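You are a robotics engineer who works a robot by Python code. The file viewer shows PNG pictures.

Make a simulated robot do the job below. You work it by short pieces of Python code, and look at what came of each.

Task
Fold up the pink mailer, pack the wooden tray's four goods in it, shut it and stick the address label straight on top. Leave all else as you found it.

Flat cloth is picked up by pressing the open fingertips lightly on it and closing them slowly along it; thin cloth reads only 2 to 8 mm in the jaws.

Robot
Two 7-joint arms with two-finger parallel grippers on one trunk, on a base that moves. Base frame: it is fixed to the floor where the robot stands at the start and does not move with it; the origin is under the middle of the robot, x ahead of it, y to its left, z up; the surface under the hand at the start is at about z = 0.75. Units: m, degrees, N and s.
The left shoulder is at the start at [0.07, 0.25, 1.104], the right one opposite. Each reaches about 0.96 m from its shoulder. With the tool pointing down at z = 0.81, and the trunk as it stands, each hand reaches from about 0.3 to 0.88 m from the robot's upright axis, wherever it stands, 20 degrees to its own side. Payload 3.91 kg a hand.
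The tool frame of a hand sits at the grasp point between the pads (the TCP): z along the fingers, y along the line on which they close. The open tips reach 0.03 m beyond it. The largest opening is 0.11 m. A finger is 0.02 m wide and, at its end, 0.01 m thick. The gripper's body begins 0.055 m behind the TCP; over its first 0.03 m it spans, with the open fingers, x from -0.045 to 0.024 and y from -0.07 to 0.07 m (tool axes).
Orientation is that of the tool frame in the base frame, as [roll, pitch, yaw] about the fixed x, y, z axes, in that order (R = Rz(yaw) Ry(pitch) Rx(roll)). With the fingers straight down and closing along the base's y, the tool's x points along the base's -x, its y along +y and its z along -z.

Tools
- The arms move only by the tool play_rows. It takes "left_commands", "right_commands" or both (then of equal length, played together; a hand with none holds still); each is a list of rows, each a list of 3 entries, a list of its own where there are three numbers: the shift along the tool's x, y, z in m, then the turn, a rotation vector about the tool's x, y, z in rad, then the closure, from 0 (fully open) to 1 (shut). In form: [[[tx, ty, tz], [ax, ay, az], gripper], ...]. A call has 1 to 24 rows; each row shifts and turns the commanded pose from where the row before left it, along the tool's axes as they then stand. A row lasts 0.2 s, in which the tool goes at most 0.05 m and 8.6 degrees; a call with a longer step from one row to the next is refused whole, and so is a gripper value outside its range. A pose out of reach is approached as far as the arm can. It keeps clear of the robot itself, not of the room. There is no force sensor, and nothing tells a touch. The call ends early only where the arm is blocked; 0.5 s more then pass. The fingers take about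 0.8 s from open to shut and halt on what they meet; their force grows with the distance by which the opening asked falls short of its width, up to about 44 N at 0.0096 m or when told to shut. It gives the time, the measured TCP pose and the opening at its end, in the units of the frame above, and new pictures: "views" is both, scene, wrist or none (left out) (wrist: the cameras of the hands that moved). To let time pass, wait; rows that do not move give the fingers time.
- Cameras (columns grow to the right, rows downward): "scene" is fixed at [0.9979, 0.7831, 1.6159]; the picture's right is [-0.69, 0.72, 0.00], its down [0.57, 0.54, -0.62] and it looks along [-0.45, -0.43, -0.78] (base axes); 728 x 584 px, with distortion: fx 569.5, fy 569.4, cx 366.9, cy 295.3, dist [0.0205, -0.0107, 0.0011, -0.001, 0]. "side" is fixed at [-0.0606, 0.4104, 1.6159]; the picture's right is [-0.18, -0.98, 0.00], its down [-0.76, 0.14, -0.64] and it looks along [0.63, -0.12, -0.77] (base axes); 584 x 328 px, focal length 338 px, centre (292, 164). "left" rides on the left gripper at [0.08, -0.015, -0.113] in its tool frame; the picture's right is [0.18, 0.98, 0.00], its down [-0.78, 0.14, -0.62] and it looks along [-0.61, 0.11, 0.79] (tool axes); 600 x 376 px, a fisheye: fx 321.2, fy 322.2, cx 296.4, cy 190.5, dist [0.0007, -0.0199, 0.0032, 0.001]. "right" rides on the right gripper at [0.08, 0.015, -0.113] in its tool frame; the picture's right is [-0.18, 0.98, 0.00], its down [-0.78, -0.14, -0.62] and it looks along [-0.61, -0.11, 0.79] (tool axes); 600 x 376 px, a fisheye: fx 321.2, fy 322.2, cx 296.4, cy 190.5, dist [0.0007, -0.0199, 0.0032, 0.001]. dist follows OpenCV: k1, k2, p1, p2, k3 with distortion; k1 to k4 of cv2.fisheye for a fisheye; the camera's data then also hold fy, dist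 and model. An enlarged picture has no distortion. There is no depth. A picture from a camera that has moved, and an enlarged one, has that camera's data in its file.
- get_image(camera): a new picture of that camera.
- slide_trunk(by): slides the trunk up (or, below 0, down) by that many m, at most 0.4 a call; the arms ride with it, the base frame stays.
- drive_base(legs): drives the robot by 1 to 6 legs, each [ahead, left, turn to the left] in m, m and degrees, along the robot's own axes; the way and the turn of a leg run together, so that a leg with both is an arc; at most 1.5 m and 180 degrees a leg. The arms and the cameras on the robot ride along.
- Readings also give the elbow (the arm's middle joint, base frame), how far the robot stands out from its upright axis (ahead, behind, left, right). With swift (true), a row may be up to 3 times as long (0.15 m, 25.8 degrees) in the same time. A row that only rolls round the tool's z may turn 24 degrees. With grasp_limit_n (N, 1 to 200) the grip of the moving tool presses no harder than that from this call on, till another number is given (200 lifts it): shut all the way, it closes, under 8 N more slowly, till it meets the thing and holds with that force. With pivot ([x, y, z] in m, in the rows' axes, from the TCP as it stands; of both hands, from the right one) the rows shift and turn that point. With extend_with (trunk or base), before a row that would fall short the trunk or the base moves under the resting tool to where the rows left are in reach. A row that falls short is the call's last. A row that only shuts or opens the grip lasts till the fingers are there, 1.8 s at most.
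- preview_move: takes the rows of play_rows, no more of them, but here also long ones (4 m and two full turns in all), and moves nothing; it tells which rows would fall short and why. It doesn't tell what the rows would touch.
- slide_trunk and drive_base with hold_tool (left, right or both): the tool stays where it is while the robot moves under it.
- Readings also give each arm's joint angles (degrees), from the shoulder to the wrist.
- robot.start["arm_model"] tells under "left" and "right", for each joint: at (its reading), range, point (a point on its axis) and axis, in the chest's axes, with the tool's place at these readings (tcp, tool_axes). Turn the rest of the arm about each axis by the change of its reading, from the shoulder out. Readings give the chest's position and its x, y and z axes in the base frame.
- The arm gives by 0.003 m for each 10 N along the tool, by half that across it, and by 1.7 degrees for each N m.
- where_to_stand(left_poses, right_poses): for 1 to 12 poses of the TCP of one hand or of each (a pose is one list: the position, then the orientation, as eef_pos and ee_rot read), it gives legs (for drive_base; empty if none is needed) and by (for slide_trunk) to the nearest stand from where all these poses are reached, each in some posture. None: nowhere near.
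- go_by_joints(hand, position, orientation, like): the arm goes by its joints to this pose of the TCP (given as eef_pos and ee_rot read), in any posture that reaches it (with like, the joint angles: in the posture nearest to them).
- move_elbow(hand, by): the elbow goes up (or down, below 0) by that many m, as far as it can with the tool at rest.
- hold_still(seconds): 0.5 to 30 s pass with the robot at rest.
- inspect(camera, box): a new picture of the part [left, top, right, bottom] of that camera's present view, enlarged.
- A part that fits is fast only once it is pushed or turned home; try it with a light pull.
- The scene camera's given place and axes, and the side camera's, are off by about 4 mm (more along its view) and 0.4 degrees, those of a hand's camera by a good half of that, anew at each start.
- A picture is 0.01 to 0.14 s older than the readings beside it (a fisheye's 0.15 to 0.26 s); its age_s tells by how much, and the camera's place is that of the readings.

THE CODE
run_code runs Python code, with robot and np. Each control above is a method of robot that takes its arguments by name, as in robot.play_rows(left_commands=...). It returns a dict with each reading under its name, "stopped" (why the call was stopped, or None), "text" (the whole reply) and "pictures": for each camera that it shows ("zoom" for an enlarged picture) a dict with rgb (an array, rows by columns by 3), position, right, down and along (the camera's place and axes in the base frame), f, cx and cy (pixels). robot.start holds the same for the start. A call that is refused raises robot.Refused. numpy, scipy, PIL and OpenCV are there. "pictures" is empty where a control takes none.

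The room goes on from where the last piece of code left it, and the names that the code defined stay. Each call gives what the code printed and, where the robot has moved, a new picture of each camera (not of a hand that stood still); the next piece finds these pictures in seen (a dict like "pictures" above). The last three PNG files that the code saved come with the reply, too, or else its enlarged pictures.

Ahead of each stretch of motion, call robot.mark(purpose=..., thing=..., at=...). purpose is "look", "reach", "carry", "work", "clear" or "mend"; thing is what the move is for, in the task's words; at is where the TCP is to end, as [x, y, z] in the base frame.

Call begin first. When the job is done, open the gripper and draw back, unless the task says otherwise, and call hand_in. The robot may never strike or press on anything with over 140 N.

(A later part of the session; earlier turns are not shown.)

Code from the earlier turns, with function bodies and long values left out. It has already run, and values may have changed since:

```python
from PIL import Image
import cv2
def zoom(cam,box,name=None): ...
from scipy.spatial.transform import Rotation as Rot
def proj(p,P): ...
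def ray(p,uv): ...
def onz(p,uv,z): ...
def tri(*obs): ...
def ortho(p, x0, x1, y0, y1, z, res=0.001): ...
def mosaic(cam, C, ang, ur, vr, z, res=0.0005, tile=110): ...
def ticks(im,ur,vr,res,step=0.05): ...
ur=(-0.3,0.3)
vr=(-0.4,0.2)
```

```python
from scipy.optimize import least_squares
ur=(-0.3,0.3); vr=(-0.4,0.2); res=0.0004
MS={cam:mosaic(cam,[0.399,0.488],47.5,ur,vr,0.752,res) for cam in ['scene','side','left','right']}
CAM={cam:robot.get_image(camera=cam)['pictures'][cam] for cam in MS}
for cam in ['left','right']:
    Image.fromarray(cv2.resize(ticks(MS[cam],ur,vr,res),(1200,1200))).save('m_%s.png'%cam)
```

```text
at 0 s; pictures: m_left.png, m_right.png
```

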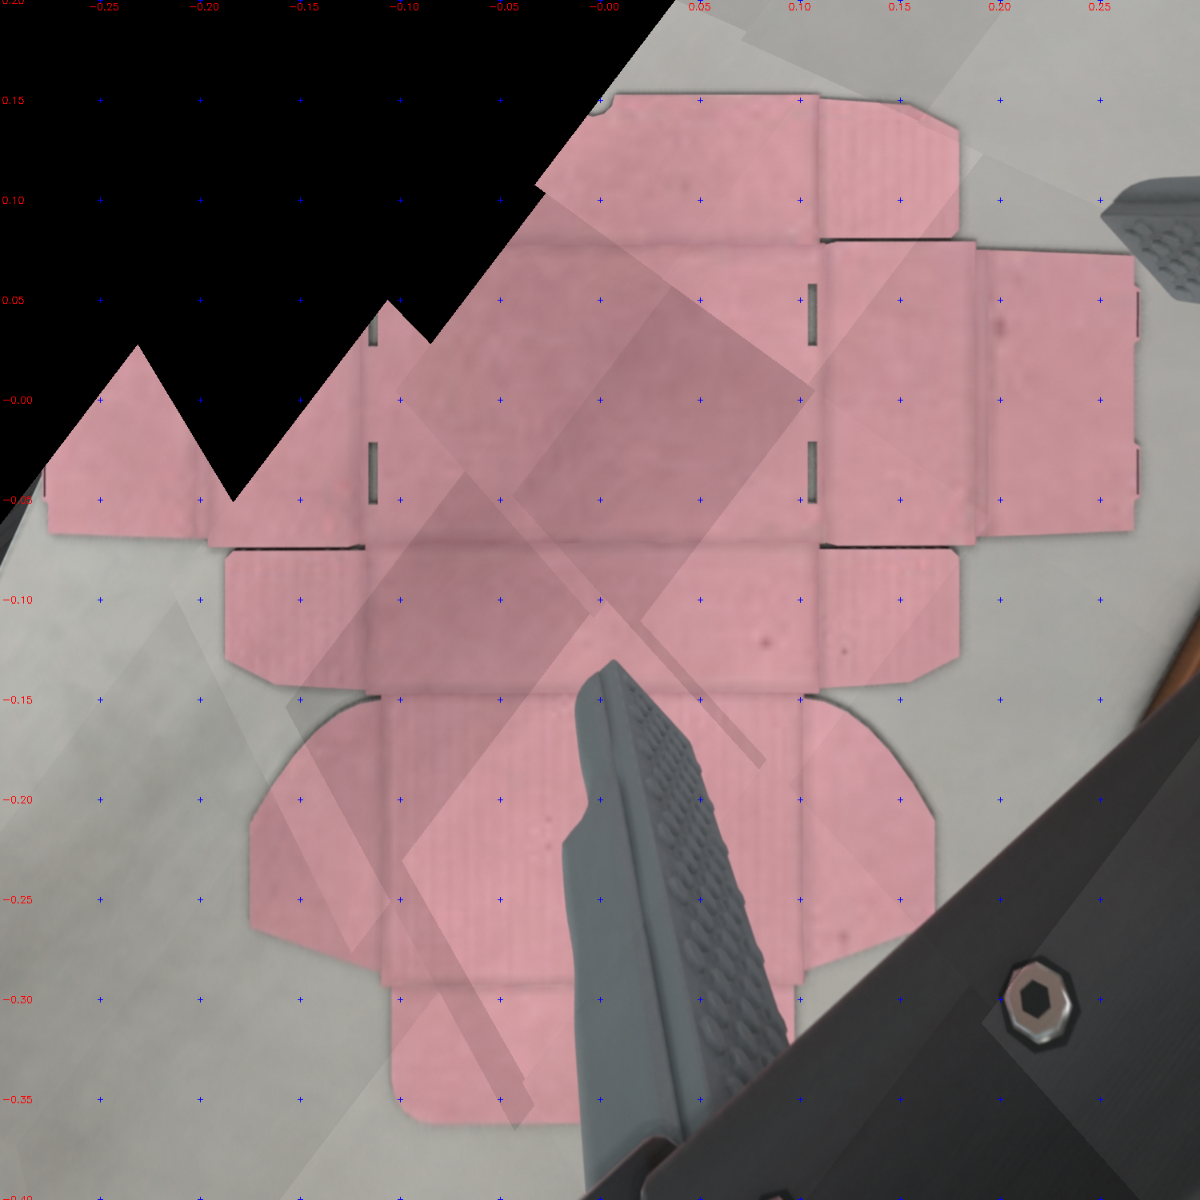

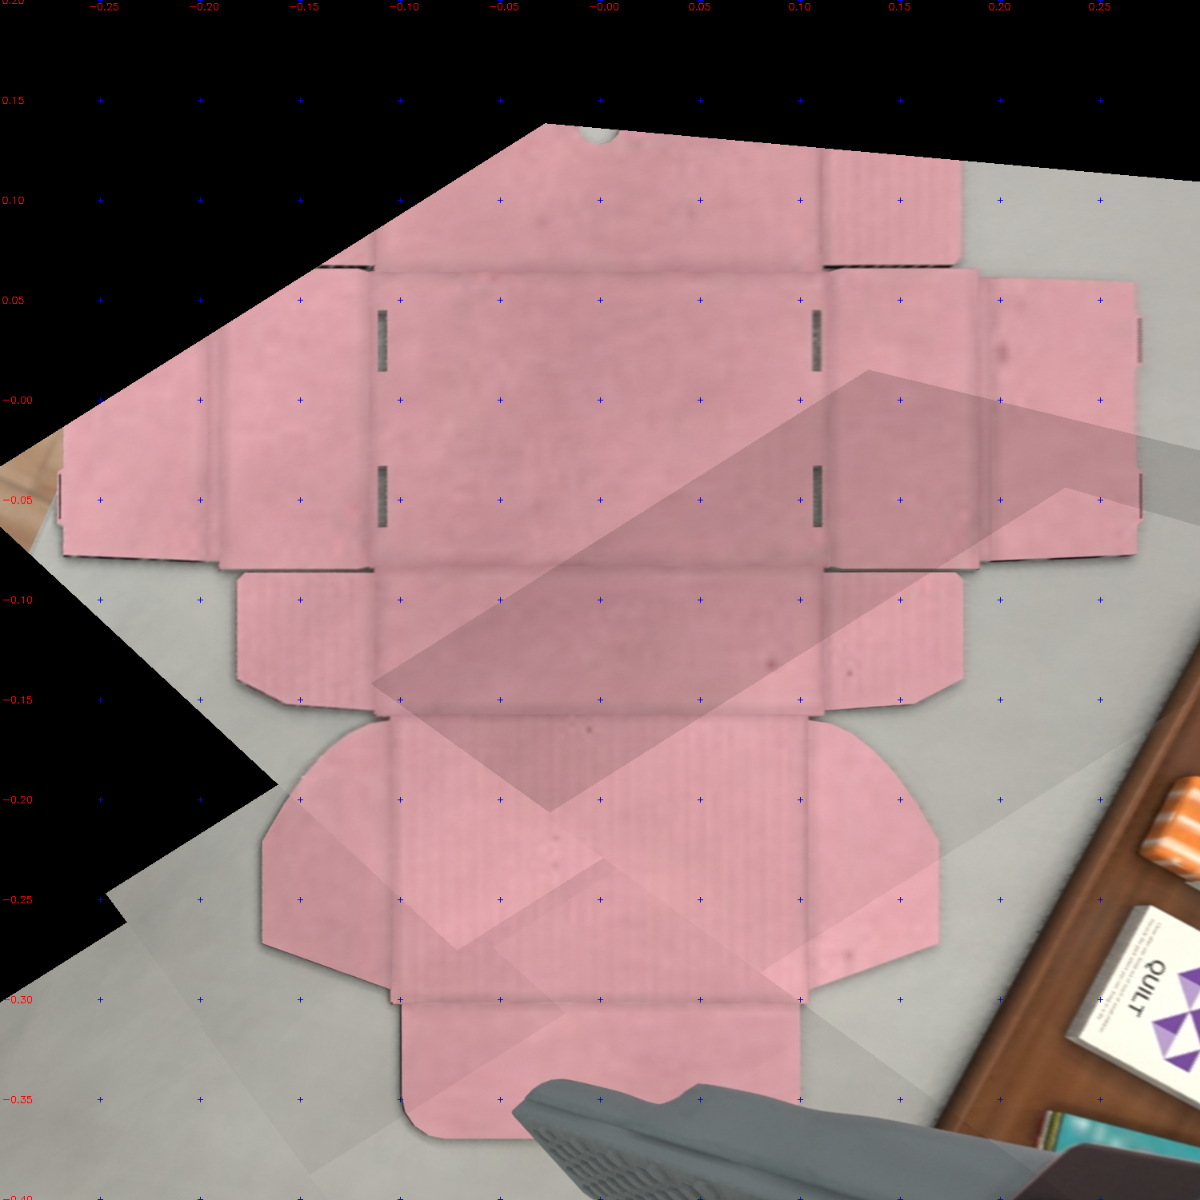

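```python
def pinkness(m):
    f=m.astype(float); s=(f[...,0]-f[...,1])/(f.sum(-1)/3+60)
    ref=np.median(s[600:700,700:800])
    g=np.clip(s/ref,0,1); return cv2.GaussianBlur(np.clip((g-0.3)/0.4,0,1).astype(np.float32),(0,0),1.0)
PK={c:pinkness(MS[c]) for c in MS}
# approx feature positions in the scene mosaic at 0.5 mm/px
feat={'slotRF':(825,320),'slotRB':(826,477),'slotLF':(390,324),'slotLB':(391,481),'notch':(606,118),
'earRF1':(969,134),'earRF2':(966,242),'inRF':(1146,260),'inRB':(1148,532),'outRF':(989,248),'outRB':(991,547),'earRB1':(975,659),'earRB2':(970,554),
'dustR1':(951,823),'dustR2':(952,925),'lidR':(822,980),'tuckR':(803,1113),'tuckL':(425,1115),'lidL':(405,982),'dustL2':(274,931),'dustL1':(273,828),
'earLB1':(247,666),'earLB2':(250,560),'outLB':(231,553),'inLB':(73,542),'cornRB':(830,698),'cornLB':(392,701),'frontR':(831,102)}
off={'scene':(0,0),'side':(-9,9),'left':(-15,-4),'right':(-10,19)}
U0=np.array([np.cos(np.radians(47.5)),np.sin(np.radians(47.5)),0]); V0=np.array([-U0[1],U0[0],0])
def mos2w(x,y): return np.array([0.399,0.488,0.752])+(ur[0]+x*res)*U0+(vr[1]-y*res)*V0
OBS=[]
for n,(x,y) in feat.items():
    x=int(x*1.25); y=int(y*1.25); w=50 if 'slot' in n else 32
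    T=PK['scene'][y-w:y+w+1,x-w:x+w+1]; row=[n]
    for c in MS:
        ox,oy=[int(a*1.25) for a in off[c]]; s=16
        y0=y+oy-w-s; x0=x+ox-w-s
        I=PK[c][y0:y+oy+w+s+1,x0:x+ox+w+s+1]
        if I.shape!=(2*(w+s)+1,)*2: continue
        R=cv2.matchTemplate(I,T,cv2.TM_CCOEFF_NORMED); _,mx,_,(i,j)=cv2.minMaxLoc(R)
        if mx<0.8 or not(0<i<2*s and 0<j<2*s): continue
        if (MS[c][y0+j:y0+j+2*w,x0+i:x0+i+2*w].sum(-1)==0).any(): continue
        di=(R[j,i-1]-R[j,i+1])/(2*(R[j,i-1]-2*R[j,i]+R[j,i+1])); dj=(R[j-1,i]-R[j+1,i])/(2*(R[j-1,i]-2*R[j,i]+R[j+1,i]))
        X=x0+i+di+w; Y=y0+j+dj+w
        OBS.append((n,c,mos2w(X,Y))); row.append('%s(%.1f,%.1f;%.2f)'%(c,(X-x)*0.4,(Y-y)*0.4,mx))
    print(*row)
names=list(feat); cams=list(MS)
def ba(x):
    r=[]; C=x[:24].reshape(4,6); Pts=x[24:].reshape(-1,3)
    for n,c,W in OBS:
        k=cams.index(c); p=CAM[c]['position']; d=W-p; d/=np.linalg.norm(d)
        d=Rot.from_rotvec(C[k,3:]).apply(d)
        r+=list(np.cross(Pts[names.index(n)]-p-C[k,:3],d)/0.0004)
    for k,c in enumerate(cams):
        s=1 if c in('scene','side') else 0.6
        r+=list(C[k,:3]/(0.003*s))+list(C[k,3:]/(np.radians(0.3)*s))
    zs=[Pts[names.index(n),2] for n in names if 'slot' in n]; r+=list((np.array(zs)-np.mean(zs))/0.0001)
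    return np.array(r)
x0=np.concatenate([np.zeros(24)]+[mos2w(x*1.25,y*1.25) for x,y in feat.values()])
sol=least_squares(ba,x0,loss='soft_l1'); C=sol.x[:24].reshape(4,6); Pts=sol.x[24:].reshape(-1,3)
np.set_printoptions(precision=4,suppress=True,linewidth=150)
print(C[:,:3]*1000,np.degrees(C[:,3:]),sol.cost)
for n,P in zip(names,Pts): print(n,P,round((P-[0.399,0.488,0])@U0,4),round((P-[0.399,0.488,0])@V0,4))
```

```text
slotRF scene(0.0,0.0;1.00) side(-3.9,1.6;0.99) left(-6.4,-2.5;1.00) right(-4.3,10.3;0.96)
slotRB scene(0.0,0.0;1.00) side(-4.2,2.3;0.99) left(-7.1,-2.0;0.99) right(-4.5,9.8;0.99)
slotLF scene(0.0,0.0;1.00) side(-7.0,0.6;0.97) right(-3.9,8.6;0.99)
slotLB scene(0.0,0.0;1.00) side(-7.3,1.6;0.97) left(-9.1,-3.4;0.98) right(-4.5,8.1;0.99)
notch scene(0.0,-0.0;1.00) side(-4.9,0.1;1.00)
earRF1 scene(-0.0,0.0;1.00) side(-2.9,1.0;1.00) left(-5.5,-2.4;1.00)
earRF2 scene(0.0,-0.0;1.00) side(-3.3,1.7;0.99) left(-6.1,-2.1;0.99) right(-4.8,11.5;0.98)
inRF scene(-0.0,0.0;1.00) left(-5.7,-1.5;1.00) right(-4.8,12.1;1.00)
inRB scene(-0.0,-0.0;1.00) left(-6.9,-1.1;1.00) right(-5.4,10.9;1.00)
outRF scene(0.0,-0.0;1.00) side(-3.3,1.6;1.00) left(-6.2,-2.1;0.99) right(-4.9,11.6;0.99)
outRB scene(0.0,0.0;1.00) side(-4.0,2.9;1.00) left(-7.5,-1.6;1.00) right(-5.4,10.4;0.99)
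earRB1 scene(-0.0,-0.0;1.00) side(-3.6,3.1;0.98) left(-7.5,-1.3;1.00) right(-5.4,9.6;1.00)
earRB2 scene(0.0,0.0;1.00) side(-4.0,3.0;0.98) left(-7.4,-1.6;0.98) right(-5.4,10.2;0.99)
dustR1 scene(-0.0,0.0;1.00) side(-4.1,4.5;1.00) left(-8.0,-1.3;1.00) right(-6.0,9.0;1.00)
dustR2 scene(-0.0,-0.0;1.00) side(-4.1,5.0;1.00) left(-8.3,-1.4;0.95) right(-6.2,9.2;1.00)
lidR scene(0.0,0.0;1.00) side(-6.1,5.0;0.99) left(-9.7,-0.9;0.99) right(-7.2,8.7;0.99)
tuckR scene(-0.0,-0.0;1.00) side(-5.7,5.9;1.00)
tuckL scene(0.0,-0.0;1.00) side(-8.3,5.6;1.00) left(-11.5,-0.1;1.00) right(-6.8,7.2;1.00)
lidL scene(-0.0,0.0;1.00) side(-9.0,4.4;1.00) left(-11.6,-1.3;1.00) right(-6.9,7.2;1.00)
dustL2 scene(0.0,-0.0;1.00) side(-9.2,4.2;1.00) left(-12.0,-1.3;1.00) right(-5.9,7.0;1.00)
dustL1 scene(0.0,0.0;1.00) side(-8.9,3.5;1.00) left(-11.6,-2.0;1.00) right(-5.5,7.3;1.00)
earLB1 scene(0.0,-0.0;1.00) side(-8.9,2.4;1.00) left(-11.0,-2.7;1.00) right(-5.4,7.6;1.00)
earLB2 scene(-0.0,0.0;1.00) side(-9.0,1.7;0.98) left(-10.7,-3.5;0.99) right(-5.2,7.5;0.99)
outLB scene(-0.0,0.0;1.00) side(-9.0,1.5;0.99) left(-10.7,-3.7;1.00) right(-5.2,7.5;1.00)
inLB scene(0.0,-0.0;1.00) side(-9.5,1.4;0.95) left(-12.2,-4.2;1.00)
cornRB scene(0.0,0.0;1.00) side(-5.8,3.3;0.99) left(-8.9,-1.8;0.99) right(-6.1,9.3;0.99)
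cornLB scene(-0.0,0.0;1.00) side(-8.0,2.8;0.99) left(-10.0,-2.6;0.99) right(-7.1,7.9;0.98)
frontR scene(-0.0,0.0;1.00) side(-4.6,0.4;1.00) left(-6.7,-3.2;1.00)
[[ 1.6487  0.8431  2.0442]
 [ 0.2545  1.286  -3.4704]
 [ 1.441  -1.3361 -1.7621]
 [-6.5893  0.3623  2.5371]] [[-0.3062  0.0743 -0.217 ]
 [ 0.0505  0.1104 -0.051 ]
 [ 0.1567 -0.0973  0.1159]
 [ 0.0843  0.1621  0.1603]] 16.952123016161984
slotRF [0.4415 0.595  0.7499] 0.1076 0.041
slotRB [0.4997 0.5417 0.7499] 0.1076 -0.038
slotLF [0.2935 0.4322 0.7499] -0.1124 0.0401
slotLB [0.3517 0.3788 0.7499] -0.1124 -0.0389
notch [0.2916 0.583  0.7499] -0.0025 0.1434
earRF1 [0.422  0.712  0.7497] 0.1807 0.1344
earRF2 [0.4607 0.6738 0.7496] 0.1787 0.08
inRF [0.5293 0.7341 0.7497] 0.2695 0.0702
inRB [0.6304 0.6421 0.7496] 0.2699 -0.0665
outRF [0.471  0.6802 0.7495] 0.1903 0.0768
outRB [0.5816 0.5787 0.7494] 0.1903 -0.0734
earRB1 [0.6175 0.5348 0.7497] 0.1821 -0.1295
earRB2 [0.5772 0.5686 0.7495] 0.1798 -0.077
dustR1 [0.6699 0.4698 0.7497] 0.1696 -0.2121
dustR2 [0.7084 0.4354 0.7495] 0.1702 -0.2637
lidR [0.6839 0.3674 0.7492] 0.1036 -0.2915
tuckR [0.7267 0.3153 0.7497] 0.094 -0.3583
tuckL [0.5978 0.1745 0.7501] -0.0969 -0.3584
lidL [0.5415 0.2121 0.7496] -0.1071 -0.2914
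dustL2 [0.4779 0.1813 0.7502] -0.1728 -0.2654
dustL1 [0.4397 0.2161 0.7501] -0.173 -0.2138
earLB1 [0.3706 0.2618 0.7498] -0.186 -0.1319
earLB2 [0.3324 0.2991 0.7497] -0.1843 -0.0785
outLB [0.3231 0.2945 0.7496] -0.1939 -0.0748
inLB [0.265  0.2401 0.7503] -0.2733 -0.0687
cornRB [0.5822 0.4671 0.7492] 0.1083 -0.1492
cornLB [0.4333 0.3037 0.7493] -0.1127 -0.1498
frontR [0.3622 0.6715 0.749 ] 0.1104 0.1511
at 0 s; pictures: none, as the robot has not moved
```

```python
CORR={c:(C[k,:3].copy(),Rot.from_rotvec(C[k,3:])) for k,c in enumerate(cams) if c in('scene','side')}
def fix(p,cam):
    if cam not in CORR or p.get('fixed'): return p
    q=dict(p); t,R=CORR[cam]; q['position']=p['position']+t
    for k in('right','down','along'): q[k]=R.apply(p[k])
    q['fixed']=True; return q
def zoom(cam,box,name=None):
    r=robot.inspect(camera=cam,box=[int(b) for b in box]); p=fix(r['pictures']['zoom'],cam)
    if name: Image.fromarray(p['rgb']).save(name)
    return p
def pic(cam): return fix(robot.get_image(camera=cam)['pictures'][cam],cam)
sc=pic('scene'); sd=pic('side')
for uv in [(260,181),(400,213),(600,261),(680,280),(703,320),(703,560),(0,465),(280,582)]: print('table',uv,onz(sc,uv,0.748))
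for uv in [(680,240),(540,222),(362,205),(380,197),(470,215)]: print('floor',uv,onz(sc,uv,0.0))
for uv in [(600,190),(720,200),(700,110),(300,185),(240,90)]: print('z.45',uv,onz(sc,uv,0.45))
for uv in [(20,235),(30,300),(0,240)]: print('tripod',uv,onz(sd,uv,0.0))
zoom('scene',[300,0,728,300],'c1.png'); zoom('left',[430,0,600,376],'c2.png'); zoom('side',[0,100,200,328],'c3.png')
```

```text
table (260, 181) [ 0.4157 -0.1165  0.748 ]
table (400, 213) [0.2729 0.1932 0.748 ]
table (600, 261) [0.0993 0.5868 0.748 ]
table (680, 280) [0.0367 0.7277 0.748 ]
table (703, 320) [0.1022 0.8021 0.748 ]
table (703, 560) [0.5155 0.9784 0.748 ]
table (0, 465) [1.1373 0.1164 0.748 ]
table (280, 582) [0.9472 0.5647 0.748 ]
floor (680, 240) [-0.9895  0.589   0.    ]
floor (540, 222) [-0.701  0.134  0.   ]
floor (362, 205) [-0.2794 -0.4624  0.    ]
floor (380, 197) [-0.3676 -0.4413 -0.    ]
floor (470, 215) [-0.5398 -0.0974  0.    ]
z.45 (600, 190) [-0.4747  0.3713  0.45  ]
z.45 (720, 200) [-0.6798  0.6566  0.45  ]
z.45 (700, 110) [-1.0982  0.4136  0.45  ]
z.45 (300, 185) [ 0.1426 -0.3197  0.45  ]
z.45 (240, 90) [-0.066  -0.8759  0.45  ]
tripod (20, 235) [1.0364 1.668  0.    ]
tripod (30, 300) [ 0.6682  1.515  -0.    ]
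tripod (0, 240) [1.0245 1.7615 0.    ]
at 0 s; pictures: c1.png, c2.png, c3.png
```

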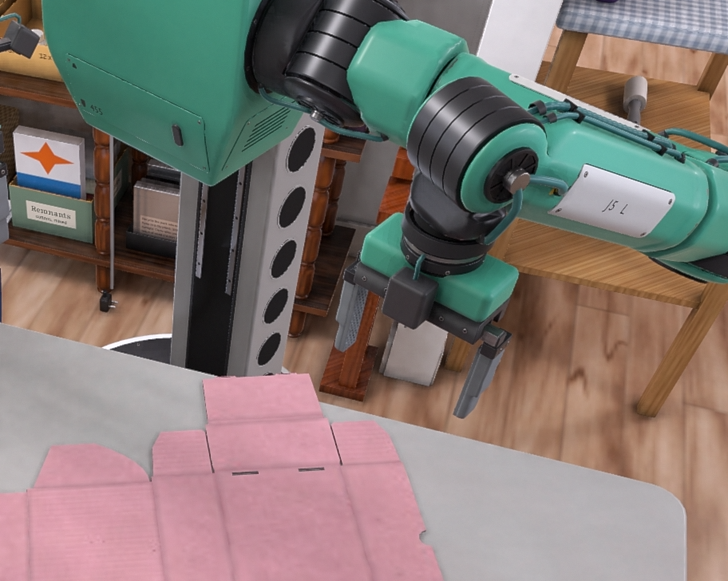

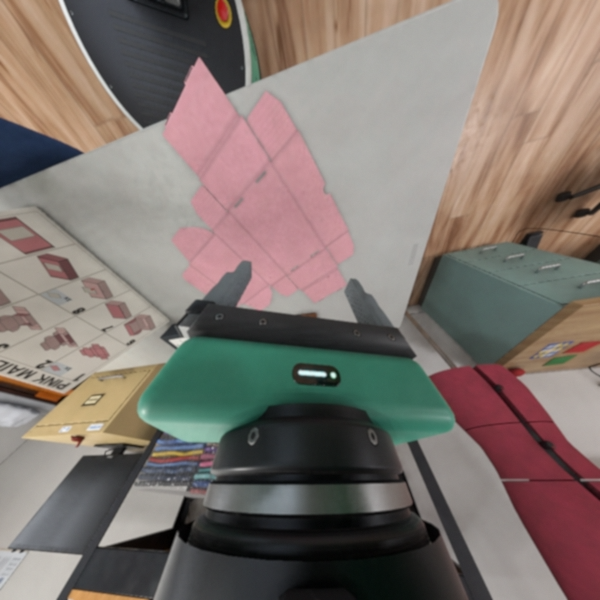

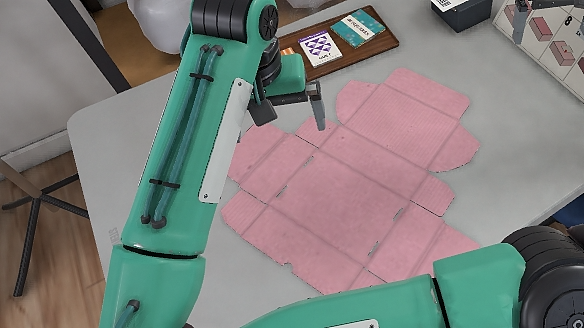

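```python
AM=robot.start['arm_model']; ST=dict(robot.start)
def fk(h,q):
    m=AM[h]; R=np.eye(3); t=np.zeros(3); pts=[]; axs=[]
    for i in range(7):
        a=np.array(m['axis'][i]); a=a/np.linalg.norm(a); p=np.array(m['point'][i])
        pts.append(R@p+t); axs.append(R@a)
        Ri=Rot.from_rotvec(a*np.radians(q[i]-m['at'][i])).as_matrix()
        t=t+R@(p-Ri@p); R=R@Ri
    return R@np.array(m['tcp'])+t, R@np.array(m['tool_axes']).T, np.array(pts), np.array(axs)
def ik(h,P,R,q0,chest,w=0.004):
    cp,cR=chest; Pl=cR.T@(P-cp); Rl=cR.T@R; rg=np.array(AM[h]['range']); mid=rg.mean(1); half=(rg[:,1]-rg[:,0])/2
    def f(q):
        p,r,_,_=fk(h,q)
        return np.concatenate([(p-Pl)*10,Rot.from_matrix(r@Rl.T).as_rotvec()*2,w*np.radians(q-q0)*3,0.02*((q-mid)/half)**5])
    s=least_squares(f,np.clip(q0,rg[:,0]+.1,rg[:,1]-.1),bounds=(rg[:,0],rg[:,1]))
    p,r,pts,_=fk(h,s.x)
    return s.x,np.linalg.norm(p-Pl),np.degrees(Rot.from_matrix(r@Rl.T).magnitude()),(cR@pts.T).T+cp
def Rz(a): return Rot.from_euler('z',a,degrees=True).as_matrix()
def rot(axis,deg): axis=np.asarray(axis,float); return Rot.from_rotvec(axis/np.linalg.norm(axis)*np.radians(deg)).as_matrix()
Z=np.array([0,0,1.])
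def down(ydir):
    y=np.array(ydir,float); y/=np.linalg.norm(y); z=-Z; return np.stack([np.cross(y,z),y,z],1)
def lean(R,d,deg):  # lean the hand's body toward the horizontal direction d
    return rot(np.cross(Z,d),deg)@R
def eul(R): return Rot.from_matrix(R).as_euler('xyz',degrees=True)
def meas(h,r=None):
    r=r or ST; return np.array(r[h+'_eef_pos']),Rot.from_euler('xyz',r[h+'_ee_rot'],degrees=True).as_matrix()
class Box:
    def __init__(s,c,ang,z=0.748):
        s.c=np.array([c[0],c[1],z]); s.ang=ang; s.U=Rz(ang)[:,0]; s.V=Rz(ang)[:,1]
    def w(s,u,v,z=0): return s.c+u*s.U+v*s.V+z*Z
    def l(s,P): d=np.asarray(P)-s.c; return np.stack([d@s.U,d@s.V,d@Z],-1)
cen=np.mean([Pts[names.index(n)] for n in names if 'slot' in n],0)
B=Box(cen,47.7); print(B.c)
for n,P in zip(names,Pts): print(n,B.l(P),end='; ')
TN=Rz(24.2)[:,0]; TL=Rz(24.2)[:,1]
def tw(d,l,z=0): return (d+0.3314)*TN+l*TL+z*Z
def tl(P): return np.array([np.asarray(P)@TN-0.3314,np.asarray(P)@TL,P[2]])
stand=tw(-0.30,0.35); print('\nstand',stand)
chest=(stand+[0,0,1.1036],Rz(24.2))
def tryseq(h,poses,q=None,chest=chest):
    q=np.array(ST[h+'_joint angles']) if q is None else q
    for P,R in poses:
        q,e,ea,pts=ik(h,P,R,q,chest); print(h,np.round(q),'err %.4f %.1f'%(e,ea),'elbow',tl(pts[3]).round(2))
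    return q
def tcp(tip,R,y=0,x=0): return tip-R@np.array([x,y,0.03])
R1=lean(down(B.V),-B.V,20)
print('right'); tryseq('right',[(tcp(B.w(0,-0.01),R1),R1)]+[(tcp(B.w(0,v,z),lean(down(B.V),-B.V,a),y),lean(down(B.V),-B.V,a)) for v,z,a,y in [(-0.366,0,4,-0.035),(-0.34,0.05,35,-0.02),(-0.25,0.2,30,0),(-0.07,0.26,10,0),(0.02,0.24,-10,0)]])
print('left'); tryseq('left',[(tcp(B.w(0,v,z),lean(down(B.V),B.V,a),y),lean(down(B.V),B.V,a)) for v,z,a,y in [(0.151,0,4,0.035),(0.13,0.04,35,0.02),(0.05,0.06,10,0.01)]]+[(tcp(B.w(0,-0.02),lean(down(s*B.U),B.V,30)),lean(down(s*B.U),B.V,30)) for s in (1,-1)])
```

```text
[0.3966 0.4869 0.748 ]
slotRF [0.1102 0.0395 0.0019]; slotRB [ 0.1099 -0.0394  0.0019]; slotLF [-0.1099  0.0395  0.0019]; slotLB [-0.1102 -0.0396  0.0019]; notch [0.0004 0.1423 0.0019]; earRF1 [0.1836 0.1327 0.0017]; earRF2 [0.1814 0.0783 0.0016]; inRF [0.2721 0.0682 0.0017]; inRB [ 0.2721 -0.0686  0.0016]; outRF [0.193  0.075  0.0015]; outRB [ 0.1924 -0.0751  0.0014]; earRB1 [ 0.1841 -0.1312  0.0017]; earRB2 [ 0.1819 -0.0787  0.0015]; dustR1 [ 0.1712 -0.2137  0.0017]; dustR2 [ 0.1717 -0.2654  0.0015]; lidR [ 0.105  -0.293   0.0012]; tuckR [ 0.0952 -0.3597  0.0017]; tuckL [-0.0957 -0.3591  0.0021]; lidL [-0.1057 -0.2921  0.0016]; dustL2 [-0.1713 -0.2658  0.0022]; dustL1 [-0.1713 -0.2142  0.0021]; earLB1 [-0.184  -0.1323  0.0018]; earLB2 [-0.1821 -0.0789  0.0017]; outLB [-0.1918 -0.0752  0.0016]; inLB [-0.2712 -0.0688  0.0023]; cornRB [ 0.1102 -0.1506  0.0012]; cornLB [-0.1108 -0.1505  0.0013]; frontR [0.1133 0.1496 0.001 ]; 
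stand [-0.1148  0.3321  0.    ]
right
right [  68.   35.  -83.   99.  -93.   75. -143.] err 0.0000 0.0 elbow [ 0.08 -0.12  0.98]
right [  82.   49.  -98.   78.  -90.   75. -172.] err 0.0042 2.6 elbow [ 0.04 -0.19  1.06]
right [  55.   43.  -40.   70.  -90.  103. -172.] err 0.0253 12.5 elbow [ 0.02 -0.17  0.94]
right [  74.   47.  -59.   78.  -74.  103. -170.] err 0.0000 0.0 elbow [ 0.04 -0.18  1.04]
right [  97.   38.  -81.  100.  -75.   95. -139.] err 0.0000 0.0 elbow [ 0.09 -0.13  1.15]
right [ 111.   21. -100.  103.  -77.   92. -123.] err 0.0000 0.0 elbow [ 0.12 -0.02  1.24]
left
left [-66. 147.  45. 123.  89. -36. 106.] err 0.0860 13.7 elbow [0.09 0.8  1.23]
left [-66. 147.  41. 125.  54. -17. 137.] err 0.0246 1.8 elbow [0.09 0.8  1.23]
left [-66. 147.  54. 121.  93. -35. 106.] err 0.0994 15.8 elbow [0.09 0.8  1.24]
left [-66. 147.  45. 121.  73. -15.  30.] err 0.1571 10.3 elbow [0.09 0.8  1.23]
left [-66. 147.  44. 118. 109. -12. 172.] err 0.1569 13.5 elbow [0.09 0.8  1.23]
at 0 s; pictures: none, as the robot has not moved
```

```python
rng=np.random.default_rng(0)
def postures(h,P,R,chest,n=40):
    rg=np.array(AM[h]['range']); out=[]
    for i in range(n):
        q0=rng.uniform(rg[:,0],rg[:,1]); q,e,ea,pts=ik(h,P,R,q0,chest,w=0.0002)
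        if e<0.002 and ea<0.5:
            m=np.minimum(q-rg[:,0],rg[:,1]-q).min()
            if not any(np.abs(q-o[1]).max()<15 for o in out): out.append((m,q,pts[3]))
    for m,q,el in sorted(out,key=lambda o:-o[0]): print(h,'margin %d'%m,np.round(q),'elbow',tl(el).round(2))
R=lean(down(B.V),B.V,4); postures('left',tcp(B.w(0,0.151),R,0.035),R,chest)
print(); P,R=meas('left'); postures('left',P,R,(np.array([0,0,1.1036]),np.eye(3)))
print(); R=lean(down(-B.V),-B.V,20); postures('right',tcp(B.w(0,-0.01),R),R,chest)
```

```text
left margin 33 [  80.   27. -100.  110. -104.   76.  -71.] elbow [0.13 0.76 1.04]
left margin 33 [ 79.  27. -98. 110.  75. -77. 108.] elbow [0.12 0.76 1.03]

left margin 28 [ 21. 118. -20. 114. 116. -83.  13.] elbow [-0.07  0.54  1.28]
left margin 13 [137. -10. 111. 114.  48.  65.  94.] elbow [0.06 0.04 1.39]
left margin 11 [ 130.  -12.  105.  114. -126.  -71.  -91.] elbow [0.08 0.02 1.36]
left margin 9 [  30.  109.  -20.  114.  -70.   93. -163.] elbow [-0.05  0.56  1.22]
left margin 0 [ -40.   85.   66.  114.   98. -115.   23.] elbow [-0.01  0.56  1.09]
left margin 0 [ -40.   85.   66.  114.  -82.  115. -157.] elbow [-0.01  0.56  1.09]
left margin 0 [  4. 145. -28. 114. -38.  58. 172.] elbow [-0.08  0.41  1.43]

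right margin 44 [ 73.  36. -90.  99. -89.  70.  37.] elbow [ 0.09 -0.12  1.01]
right margin 29 [  72.   36.  -88.   99.   90.  -71. -143.] elbow [ 0.09 -0.12  1.  ]
at 0 s; pictures: none, as the robot has not moved
```

```python
def leg_to(P,hd):
    x,y,h=ST['robot x, y, heading']; d=Rz(-h)[:2,:2]@(np.asarray(P)[:2]-[x,y]); th=np.radians(hd-h)
    Vm=np.eye(2) if abs(th)<1e-4 else np.array([[np.sin(th),-(1-np.cos(th))],[1-np.cos(th),np.sin(th)]])/th
    a=np.linalg.solve(Vm,d); return [float(a[0]),float(a[1]),float(hd-h)]
robot.mark(purpose='reach',thing='pink mailer',at=[float(x) for x in B.w(-0.03,0.16,0.03)])
lg=leg_to(stand,24.2); print(lg)
r=robot.drive_base(legs=[lg]); ST.update(r); print(r['text'])
```

```text
[-0.04477246740066952, 0.35459714374623097, 24.3]
time: 2.7
left_eef_pos: [0.0186, 0.9731, 1.0605]
left_ee_rot: [-179.7, -0.1, -156.4]
left_opening: 0.11
left_joint angles: [-46.4, 85.2, 73.3, 115.6, 99.1, -115.5, 23.4]
left_elbow: [-0.3197, 0.9472, 1.0907]
right_eef_pos: [0.3062, 0.6023, 1.0642]
right_ee_rot: [-179.9, -0.1, -156.5]
right_opening: 0.1099
right_joint angles: [95.0, 5.9, -72.9, 93.7, -83.7, 107.2, -90.5]
right_elbow: [0.4246, 0.2657, 1.1445]
trunk travel left (down, up): [-0.539, 0.401]
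robot x, y, heading: [-0.1152, 0.3273, 23.7]
stands out: [0.547, 0.29, 0.721, 0.335]
chest position: [-0.1127, 0.3307, 1.1049]
chest axes: [[0.9164, 0.4004, -0.0029], [-0.4004, 0.9163, -0.0028], [0.0016, 0.0037, 1.0]]
at 3 s; pictures: scene, right, left, side
```

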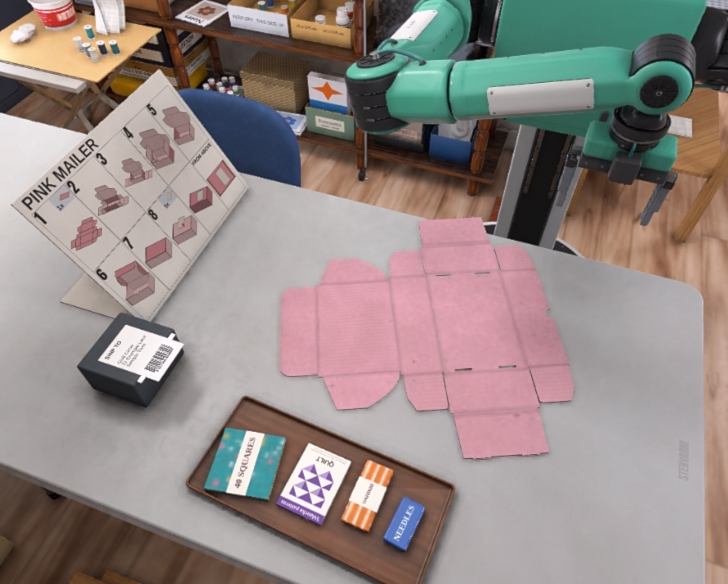

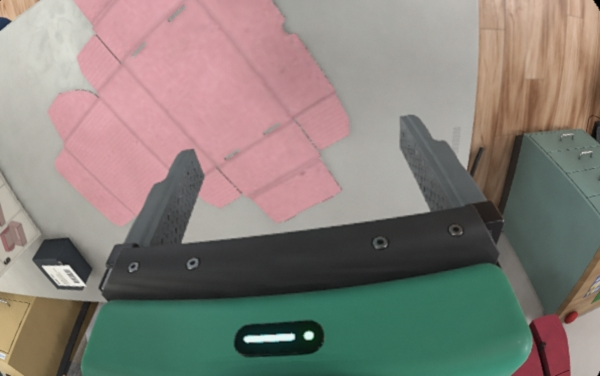

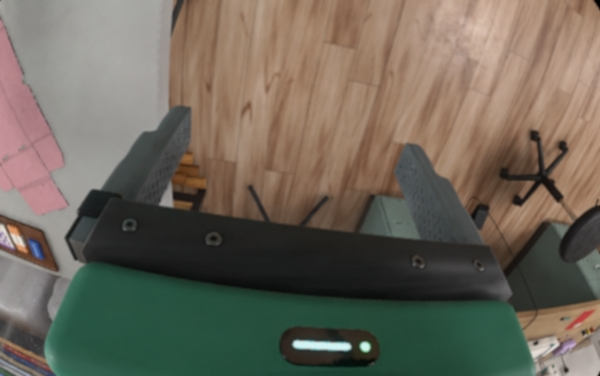

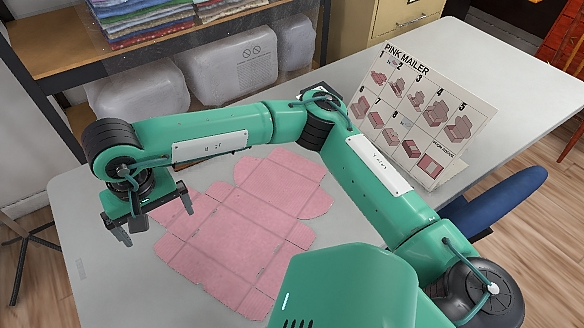

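```python
from scipy.spatial import cKDTree
from scipy.spatial.transform import Slerp
CMD={h:[*meas(h),0.0] for h in('left','right')}
def gcl(o): return float(np.clip(1-o/0.11,0,1))
def dense(start,wps):
    # wps: (P,R,grip[,step_m[,step_deg[,min_rows]]])
    out=[]; P0,R0,g0=start
    for w in wps:
        P,R,g=w[:3]; sm=w[3] if len(w)>3 else 0.045; sa=w[4] if len(w)>4 else 8.3; mr=w[5] if len(w)>5 else 1
        P=P0 if P is None else np.asarray(P,float); R=R0 if R is None else R; g=g0 if g is None else g
        rv=Rot.from_matrix(R0.T@R).as_rotvec()
        n=max(mr,int(np.ceil(np.linalg.norm(P-P0)/sm-1e-6)),int(np.ceil(np.degrees(np.linalg.norm(rv))/sa-1e-6)))
        for i in range(1,n+1): out.append((P0+(P-P0)*i/n,R0@Rot.from_rotvec(rv*i/n).as_matrix(),g0+(g-g0)*i/n))
        P0,R0,g0=P,R,g
    return out
def torows(start,ps):
    rows=[]; P0,R0,_=start
    for P,R,g in ps:
        rows.append([[float(x) for x in R0.T@(P-P0)],[float(x) for x in Rot.from_matrix(R0.T@R).as_rotvec()],float(np.clip(g,0,1))]); P0,R0=P,R
    return rows
def report(hs=('left','right')):
    for h in hs:
        P,R=meas(h); print(h,'tip(box)',(B.l(P+0.03*R[:,2])*1000).round(1),'err mm(box)',((B.l(P)-B.l(CMD[h][0]))*1000).round(1),'rot err',np.degrees(Rot.from_matrix(CMD[h][1].T@R).as_rotvec()).round(1),'open',ST[h+'_opening'],'q',np.round(ST[h+'_joint angles']))
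def both(left,right,align='start'):
    D={h:dense(CMD[h],w) for h,w in(('left',left),('right',right)) if w}
    n=max(len(d) for d in D.values())
    for h in D:
        k=n-len(D[h]); D[h]=D[h]+[D[h][-1]]*k if align=='start' else [tuple(CMD[h])]*k+D[h]
    return D,n
def go(left=None,right=None,align='start',quiet=False,**kw):
    D,n=both(left,right,align); k=int(np.ceil(n/24)); sz=int(np.ceil(n/k))
    for i in range(0,n,sz):
        a={h+'_commands':torows(CMD[h],D[h][i:i+sz]) for h in D}
        r=robot.play_rows(**a,**kw); ST.update(r)
        for h in D: CMD[h]=list(D[h][min(i+sz,n)-1])
        if r['stopped']:
            print('STOPPED',r['stopped']); print(r['text']); report(D); raise RuntimeError('stopped')
    if not quiet: report(D)
    return r
def preview(left=None,right=None,raw=False):
    a={}
    for h,w in(('left',left),('right',right)):
        if w:
            d=dense(CMD[h],w); idx=np.unique(np.linspace(0,len(d)-1,min(24,len(d))).round().astype(int)); a={h+'_commands':torows(CMD[h],[d[i] for i in idx])}
            print(h,len(d),'rows:',robot.preview_move(**a)['text'][:600])
def boxpts(x,y,z,s=0.006):
    g=[np.linspace(a,b,max(2,int((b-a)/s)+1)) for a,b in(x,y,z)]; P=np.stack(np.meshgrid(*g,indexing='ij'),-1)
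    m=np.ones(P.shape[:3],bool); m[1:-1,1:-1,1:-1]=False; return P[m]
def sph(c,r,n=400):
    i=np.arange(n)+.5; ph=np.arccos(1-2*i/n); th=np.pi*(1+5**.5)*i; return np.array(c)+r*np.stack([np.cos(th)*np.sin(ph),np.sin(th)*np.sin(ph),np.cos(ph)],1)
BODY={h:np.vstack([boxpts((-.024,.024),(-.07,.07),(-.08,-.055)),boxpts((-.03,.03),(-.068,.068),(-.115,-.08)),boxpts((-.047,-.024),(-.02,.02),(-.11,-.06)),sph((0,0,-.135),.044),sph((0,0,-.19),.06),sph((.088,s*.015,-.122),.024,150),sph((.055,s*.01,-.135),.012,50)]) for h,s in(('left',-1),('right',1))}
def fingers(g):
    o=0.11*(1-g)/2; f=np.vstack([boxpts((-.01,.01),(o,o+.01),(0,.03),.004),boxpts((-.011,.011),(o,o+.016),(-.055,0),.005)]); return np.vstack([f,f*[1,-1,1]])
def handpts(h,P,R,g,fing=True):
    Q=np.vstack([BODY[h],fingers(g)]) if fing else BODY[h]; return Q@R.T+P
def handgap(a,b): return cKDTree(handpts('left',*a[:3])).query(handpts('right',*b[:3]))[0].min()
# blank model
VW=0.0742; UW=0.1148; HB=0.0762
def panels(B,a):
    g=lambda k:a.get(k,0.0); out={}
    def T(par,p,ax,deg):
        R=rot(ax,deg); p=np.array(p,float); return (par[0]@R, par[1]+par[0]@(p-R@p))
    I=(np.eye(3),np.zeros(3)); zc=0.001
    def put(n,t,poly): out[n]=np.array([B.w(*(t[0]@np.array([u,v,zc])+t[1])) for u,v in poly])
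    put('base',I,[(-UW,-VW),(UW,-VW),(UW,VW),(-UW,VW)])
    F=T(I,(0,VW,zc),(1,0,0),g('F')); K=T(I,(0,-VW,zc),(-1,0,0),g('K'))
    put('F',F,[(-.113,VW),(.113,VW),(.113,.1503),(-.113,.1503)]); put('K',K,[(-.113,-VW),(.113,-VW),(.113,-.1505),(-.113,-.1505)])
    L=T(K,(0,-.1505,zc),(-1,0,0),g('L')); put('L',L,[(-.105,-.1505),(.105,-.1505),(.105,-.296),(-.105,-.296)])
    Tk=T(L,(0,-.296,zc),(-1,0,0),g('T')); put('T',Tk,[(-.1005,-.296),(.1005,-.296),(.1005,-.347),(.095,-.359),(.083,-.3645),(-.083,-.3645),(-.095,-.359),(-.1005,-.347)])
    for s,n in((1,'p'),(-1,'m')):
        for t,sv,k in((F,1,'eF'),(K,-1,'eK')):
            put(k+n,T(t,(s*.112,0,zc),(0,-s,0),g(k+n)),[(s*u,sv*v) for u,v in[(.112,.0768),(.180,.0768),(.184,.081),(.184,.132),(.158,.1445),(.112,.1485)]])
        O=T(I,(s*UW,0,zc),(0,-s,0),g('O'+n)); put('O'+n,O,[(s*UW,-.0752),(s*.1925,-.0752),(s*.1925,.0752),(s*UW,.0752)])
        S=T(O,(s*.1925,0,zc),(0,-s,0),g('S'+n)); N=T(S,(s*.1985,0,zc),(0,-s,0),g('I'+n))
        put('I'+n,N,[(s*.1985,-.0715),(s*.272,-.0685),(s*.272,.0685),(s*.1985,.0715)])
        put('D'+n,T(L,(s*.1045,0,zc),(0,-s,0),g('D'+n)),[(s*u,v) for u,v in[(.1045,-.152),(.122,-.156),(.14,-.17),(.157,-.19),(.1712,-.214),(.1715,-.2655),(.1045,-.288)]])
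    return out
def polypts(poly,s=0.006):
    o=[]
    for i in range(1,len(poly)-1):
        a,b,c=poly[0],poly[i],poly[i+1]; n=int(max(np.linalg.norm(b-a),np.linalg.norm(c-a))/s)+1
        I,J=np.meshgrid(np.arange(n+1),np.arange(n+1)); m=I+J<=n; o.append(a+np.outer(I[m]/n,b-a)+np.outer(J[m]/n,c-a))
    return np.vstack(o)
def gaps(h,pose,ang,fing=False,thr=0.02,Bx=None):
    t=cKDTree(handpts(h,*pose[:3],fing=fing)); d={n:t.query(polypts(p))[0].min() for n,p in panels(Bx or B,ang).items()}
    return {n:round(float(v)*1000) for n,v in d.items() if v<thr}
def overlay(p,ang,name,hands=(),Bx=None,only=None):
    im=p['rgb'].copy()
    for n,poly in panels(Bx or B,ang).items():
        if only and n not in only: continue
        Q=np.vstack([np.linspace(poly[i],poly[(i+1)%len(poly)],8) for i in range(len(poly))])
        if ((Q-p['position'])@p['along']).min()<0.01: continue
        cv2.polylines(im,[(proj(p,Q)*16).astype(np.int32)],True,(0,90,255),1,cv2.LINE_AA,4)
    for h in hands:
        P,R=meas(h); o=ST[h+'_opening']/2
        for s in(1,-1):
            Q=np.array([[-.01,s*o,-.03],[-.01,s*o,.03],[.01,s*o,.03],[.01,s*o,-.03]])@R.T+P
            cv2.polylines(im,[(proj(p,Q)*16).astype(np.int32)],False,(255,255,0),1,cv2.LINE_AA,4)
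    Image.fromarray(im).save(name)
def look(cam,P,size,name=None):
    p=pic(cam); uv=proj(p,P)[0]; s=size/np.linalg.norm(np.asarray(P)-p['position'])*p['f']/2; h,w=p['rgb'].shape[:2]; a=w/h
    return zoom(cam,[max(0,uv[0]-s*a),max(0,uv[1]-s),min(w,uv[0]+s*a),min(h,uv[1]+s)],name)
def padpose(v,z,al,o,u=-0.03):   # left hand: outer finger's pad tip at (u,v,z), body leaning outward by al
    R=lean(down(B.V),B.V,al); return (tcp(B.w(u,v,z),R,o/2),R,gcl(o))
RP=lean(down(-B.V),-B.V,25); pinR=(tcp(B.w(-0.03,-0.018,0.004),RP),RP,1.0)
for th,al,o,rr in [(0,4,.07,.076),(15,15,.06,.073),(30,35,.04,.07),(60,35,.03,.062),(90,25,.02,.062),(115,15,.02,.062),(125,15,.02,.062)]:
    ps=padpose(VW+rr*np.cos(np.radians(th)),rr*np.sin(np.radians(th)),al,o); print(th,round(handgap(ps,pinR),3),gaps('left',ps,{'F':th}),gaps('right',pinR,{'F':th},True))
preview(right=[(pinR[0]+0.03*Z,RP,1.0)])
```

```text
0 0.043 {} {'base': 1}
15 0.063 {} {'base': 1}
30 0.097 {} {'base': 1}
60 0.072 {} {'base': 1}
90 0.045 {} {'base': 1}
115 0.008 {} {'base': 1}
125 0.001 {} {'base': 1}
right 19 rows: every row is in reach
at 3 s; pictures: scene, side
```

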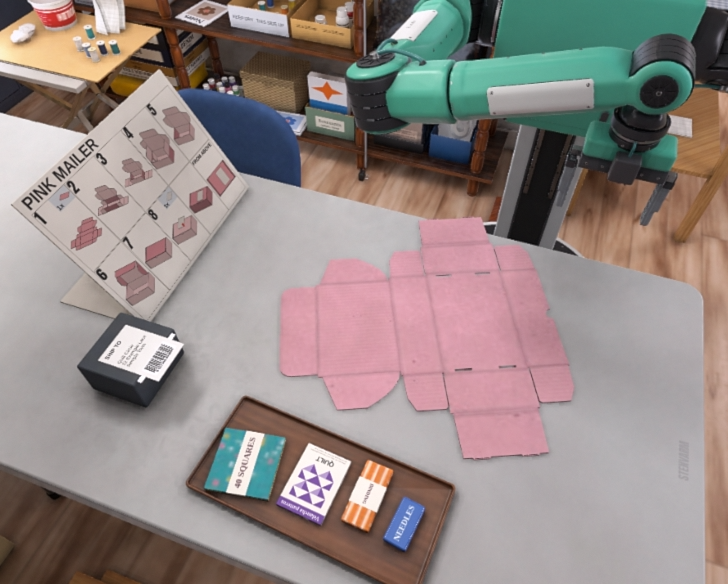

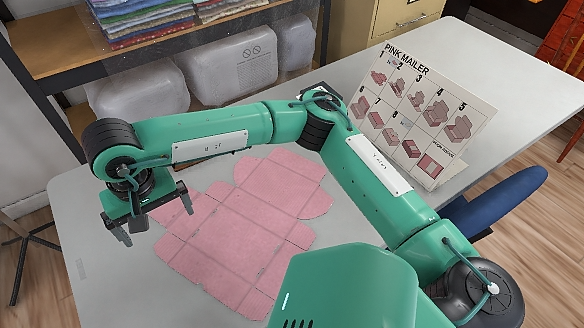

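```python
def mark(p,t,P): robot.mark(purpose=p,thing=t,at=[float(x) for x in P])
mark('reach','pink mailer',pinR[0])
go(right=[(pinR[0]+0.05*Z,RP,1.0),(pinR[0]+0.015*Z,RP,1.0,0.02)])
ps=padpose(0.165,0.075,4,.07)
mark('reach','pink mailer',padpose(0.16,0.0,4,.07)[0])
r=robot.go_by_joints(hand='left',position=[float(x) for x in ps[0]],orientation=[float(x) for x in eul(ps[1])],like=[85,27,-98,110,75,-77,108]); ST.update(r); print(r['text'])
CMD['left']=[*meas('left'),0.0]
go(left=[(*padpose(0.162,0.012,4,.07),0.025)])
overlay(look('scene',B.w(-0.03,0.07,0.03),0.25),{},'c1.png',('left','right'))
overlay(look('side',B.w(-0.03,0.07,0.03),0.2),{},'c2.png',('left','right'))
```

```text
right tip(box) [-31.5 -18.3  20.1] err mm(box) [-1.5 -0.3  1.1] rot err [ 0.  -0.1  0. ] open 0.0 q [ 80.  41. -98. 105. -80.  62.  34.]
time: 14.3
left_eef_pos: [0.2792, 0.5546, 0.8546]
left_ee_rot: [-176.0, -0.1, -132.5]
left_opening: 0.11
left_joint angles: [84.7, 30.0, -93.7, 120.1, 81.1, -83.1, 114.6]
left_elbow: [0.1017, 0.8961, 1.0698]
right_eef_pos: [0.3997, 0.4411, 0.7955]
right_ee_rot: [-155.0, 0.2, 47.8]
right_opening: 0.0
right_joint angles: [80.3, 40.8, -97.8, 105.2, -80.3, 62.6, 34.6]
right_elbow: [0.4329, 0.0237, 1.0467]
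trunk travel left (down, up): [-0.539, 0.401]
robot x, y, heading: [-0.1152, 0.3272, 23.7]
stands out: [0.642, 0.29, 0.5, 0.571]
chest position: [-0.1104, 0.3284, 1.1031]
chest axes: [[0.9165, 0.3999, -0.004], [-0.3999, 0.9165, 0.0004], [0.0038, 0.0013, 1.0]]
left tip(box) [-30.4 127.8  12.5] err mm(box) [-0.5  0.6 -2. ] rot err [-0.2 -0.2  0.2] open 0.0699 q [ 80.  29. -98. 117.  74. -79. 114.]
at 15 s; pictures: scene, right, left, side, c1.png, c2.png
```

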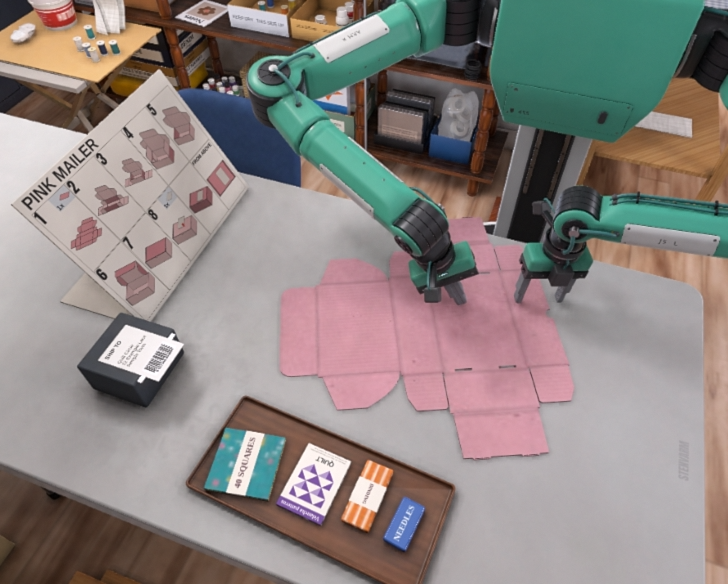

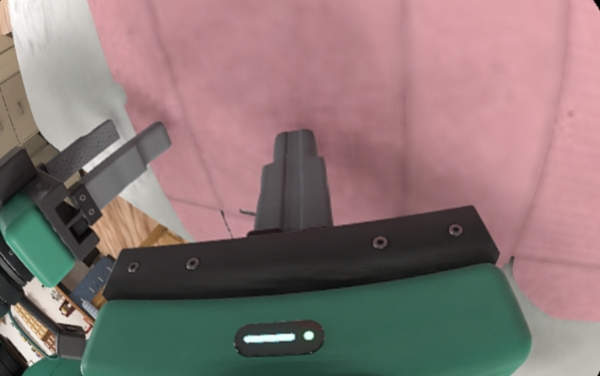

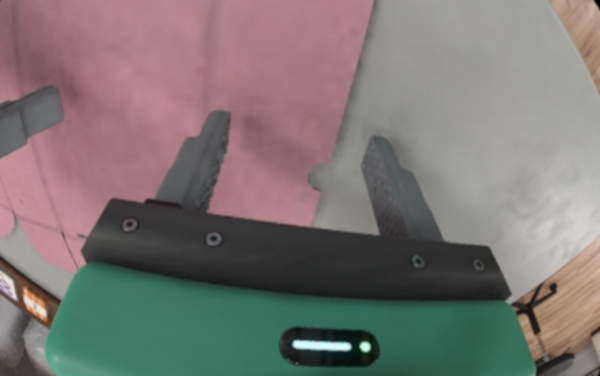

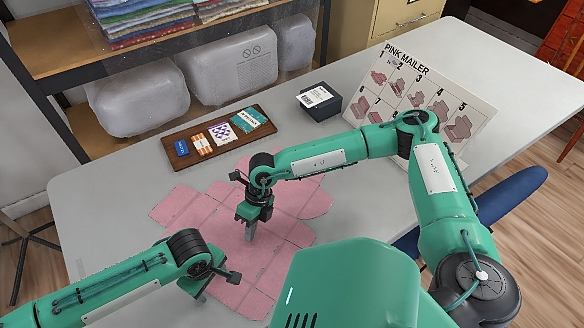

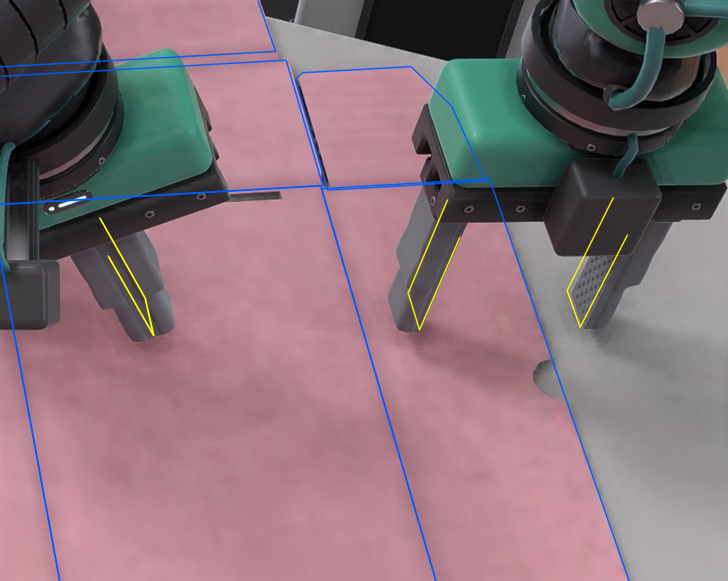

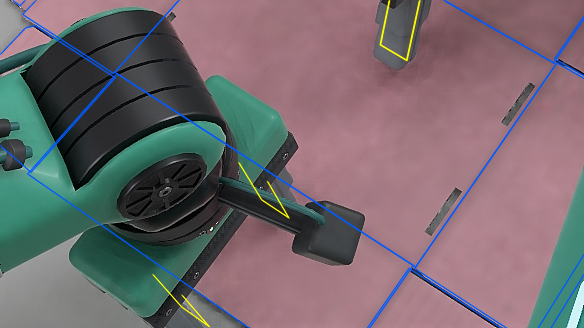

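```python
look('right',B.w(-0.03,0.14,0.01),0.1,'c1.png')
def resync(h):
    P,R=meas(h); CMD[h][0]=P; CMD[h][1]=R
resync('left'); resync('right')
mark('reach','pink mailer',padpose(0.157,0,4,.07)[0])
go(left=[(*padpose(0.158,0.003,4,.07),0.005)],right=[(pinR[0]+0.003*Z,RP,1.0,0.007)])
look('right',B.w(-0.03,0.14,0.01),0.1,'c2.png')
look('left',B.w(-0.03,-0.02,0.01),0.08,'c3.png')
```

```text
left tip(box) [-31.  122.    8.1] err mm(box) [-1.  -0.9  2.6] rot err [ 0.3 -0.1 -0.3] open 0.0699 q [ 79.  28. -98. 117.  73. -78. 115.]
right tip(box) [-30.9 -19.4   7.9] err mm(box) [-1.1 -1.5  0.8] rot err [ 0.2  0.3 -0.4] open 0.0 q [ 79.  40. -98. 104. -82.  61.  34.]
at 16 s; pictures: scene, right, left, side, c1.png, c2.png, c3.png
```

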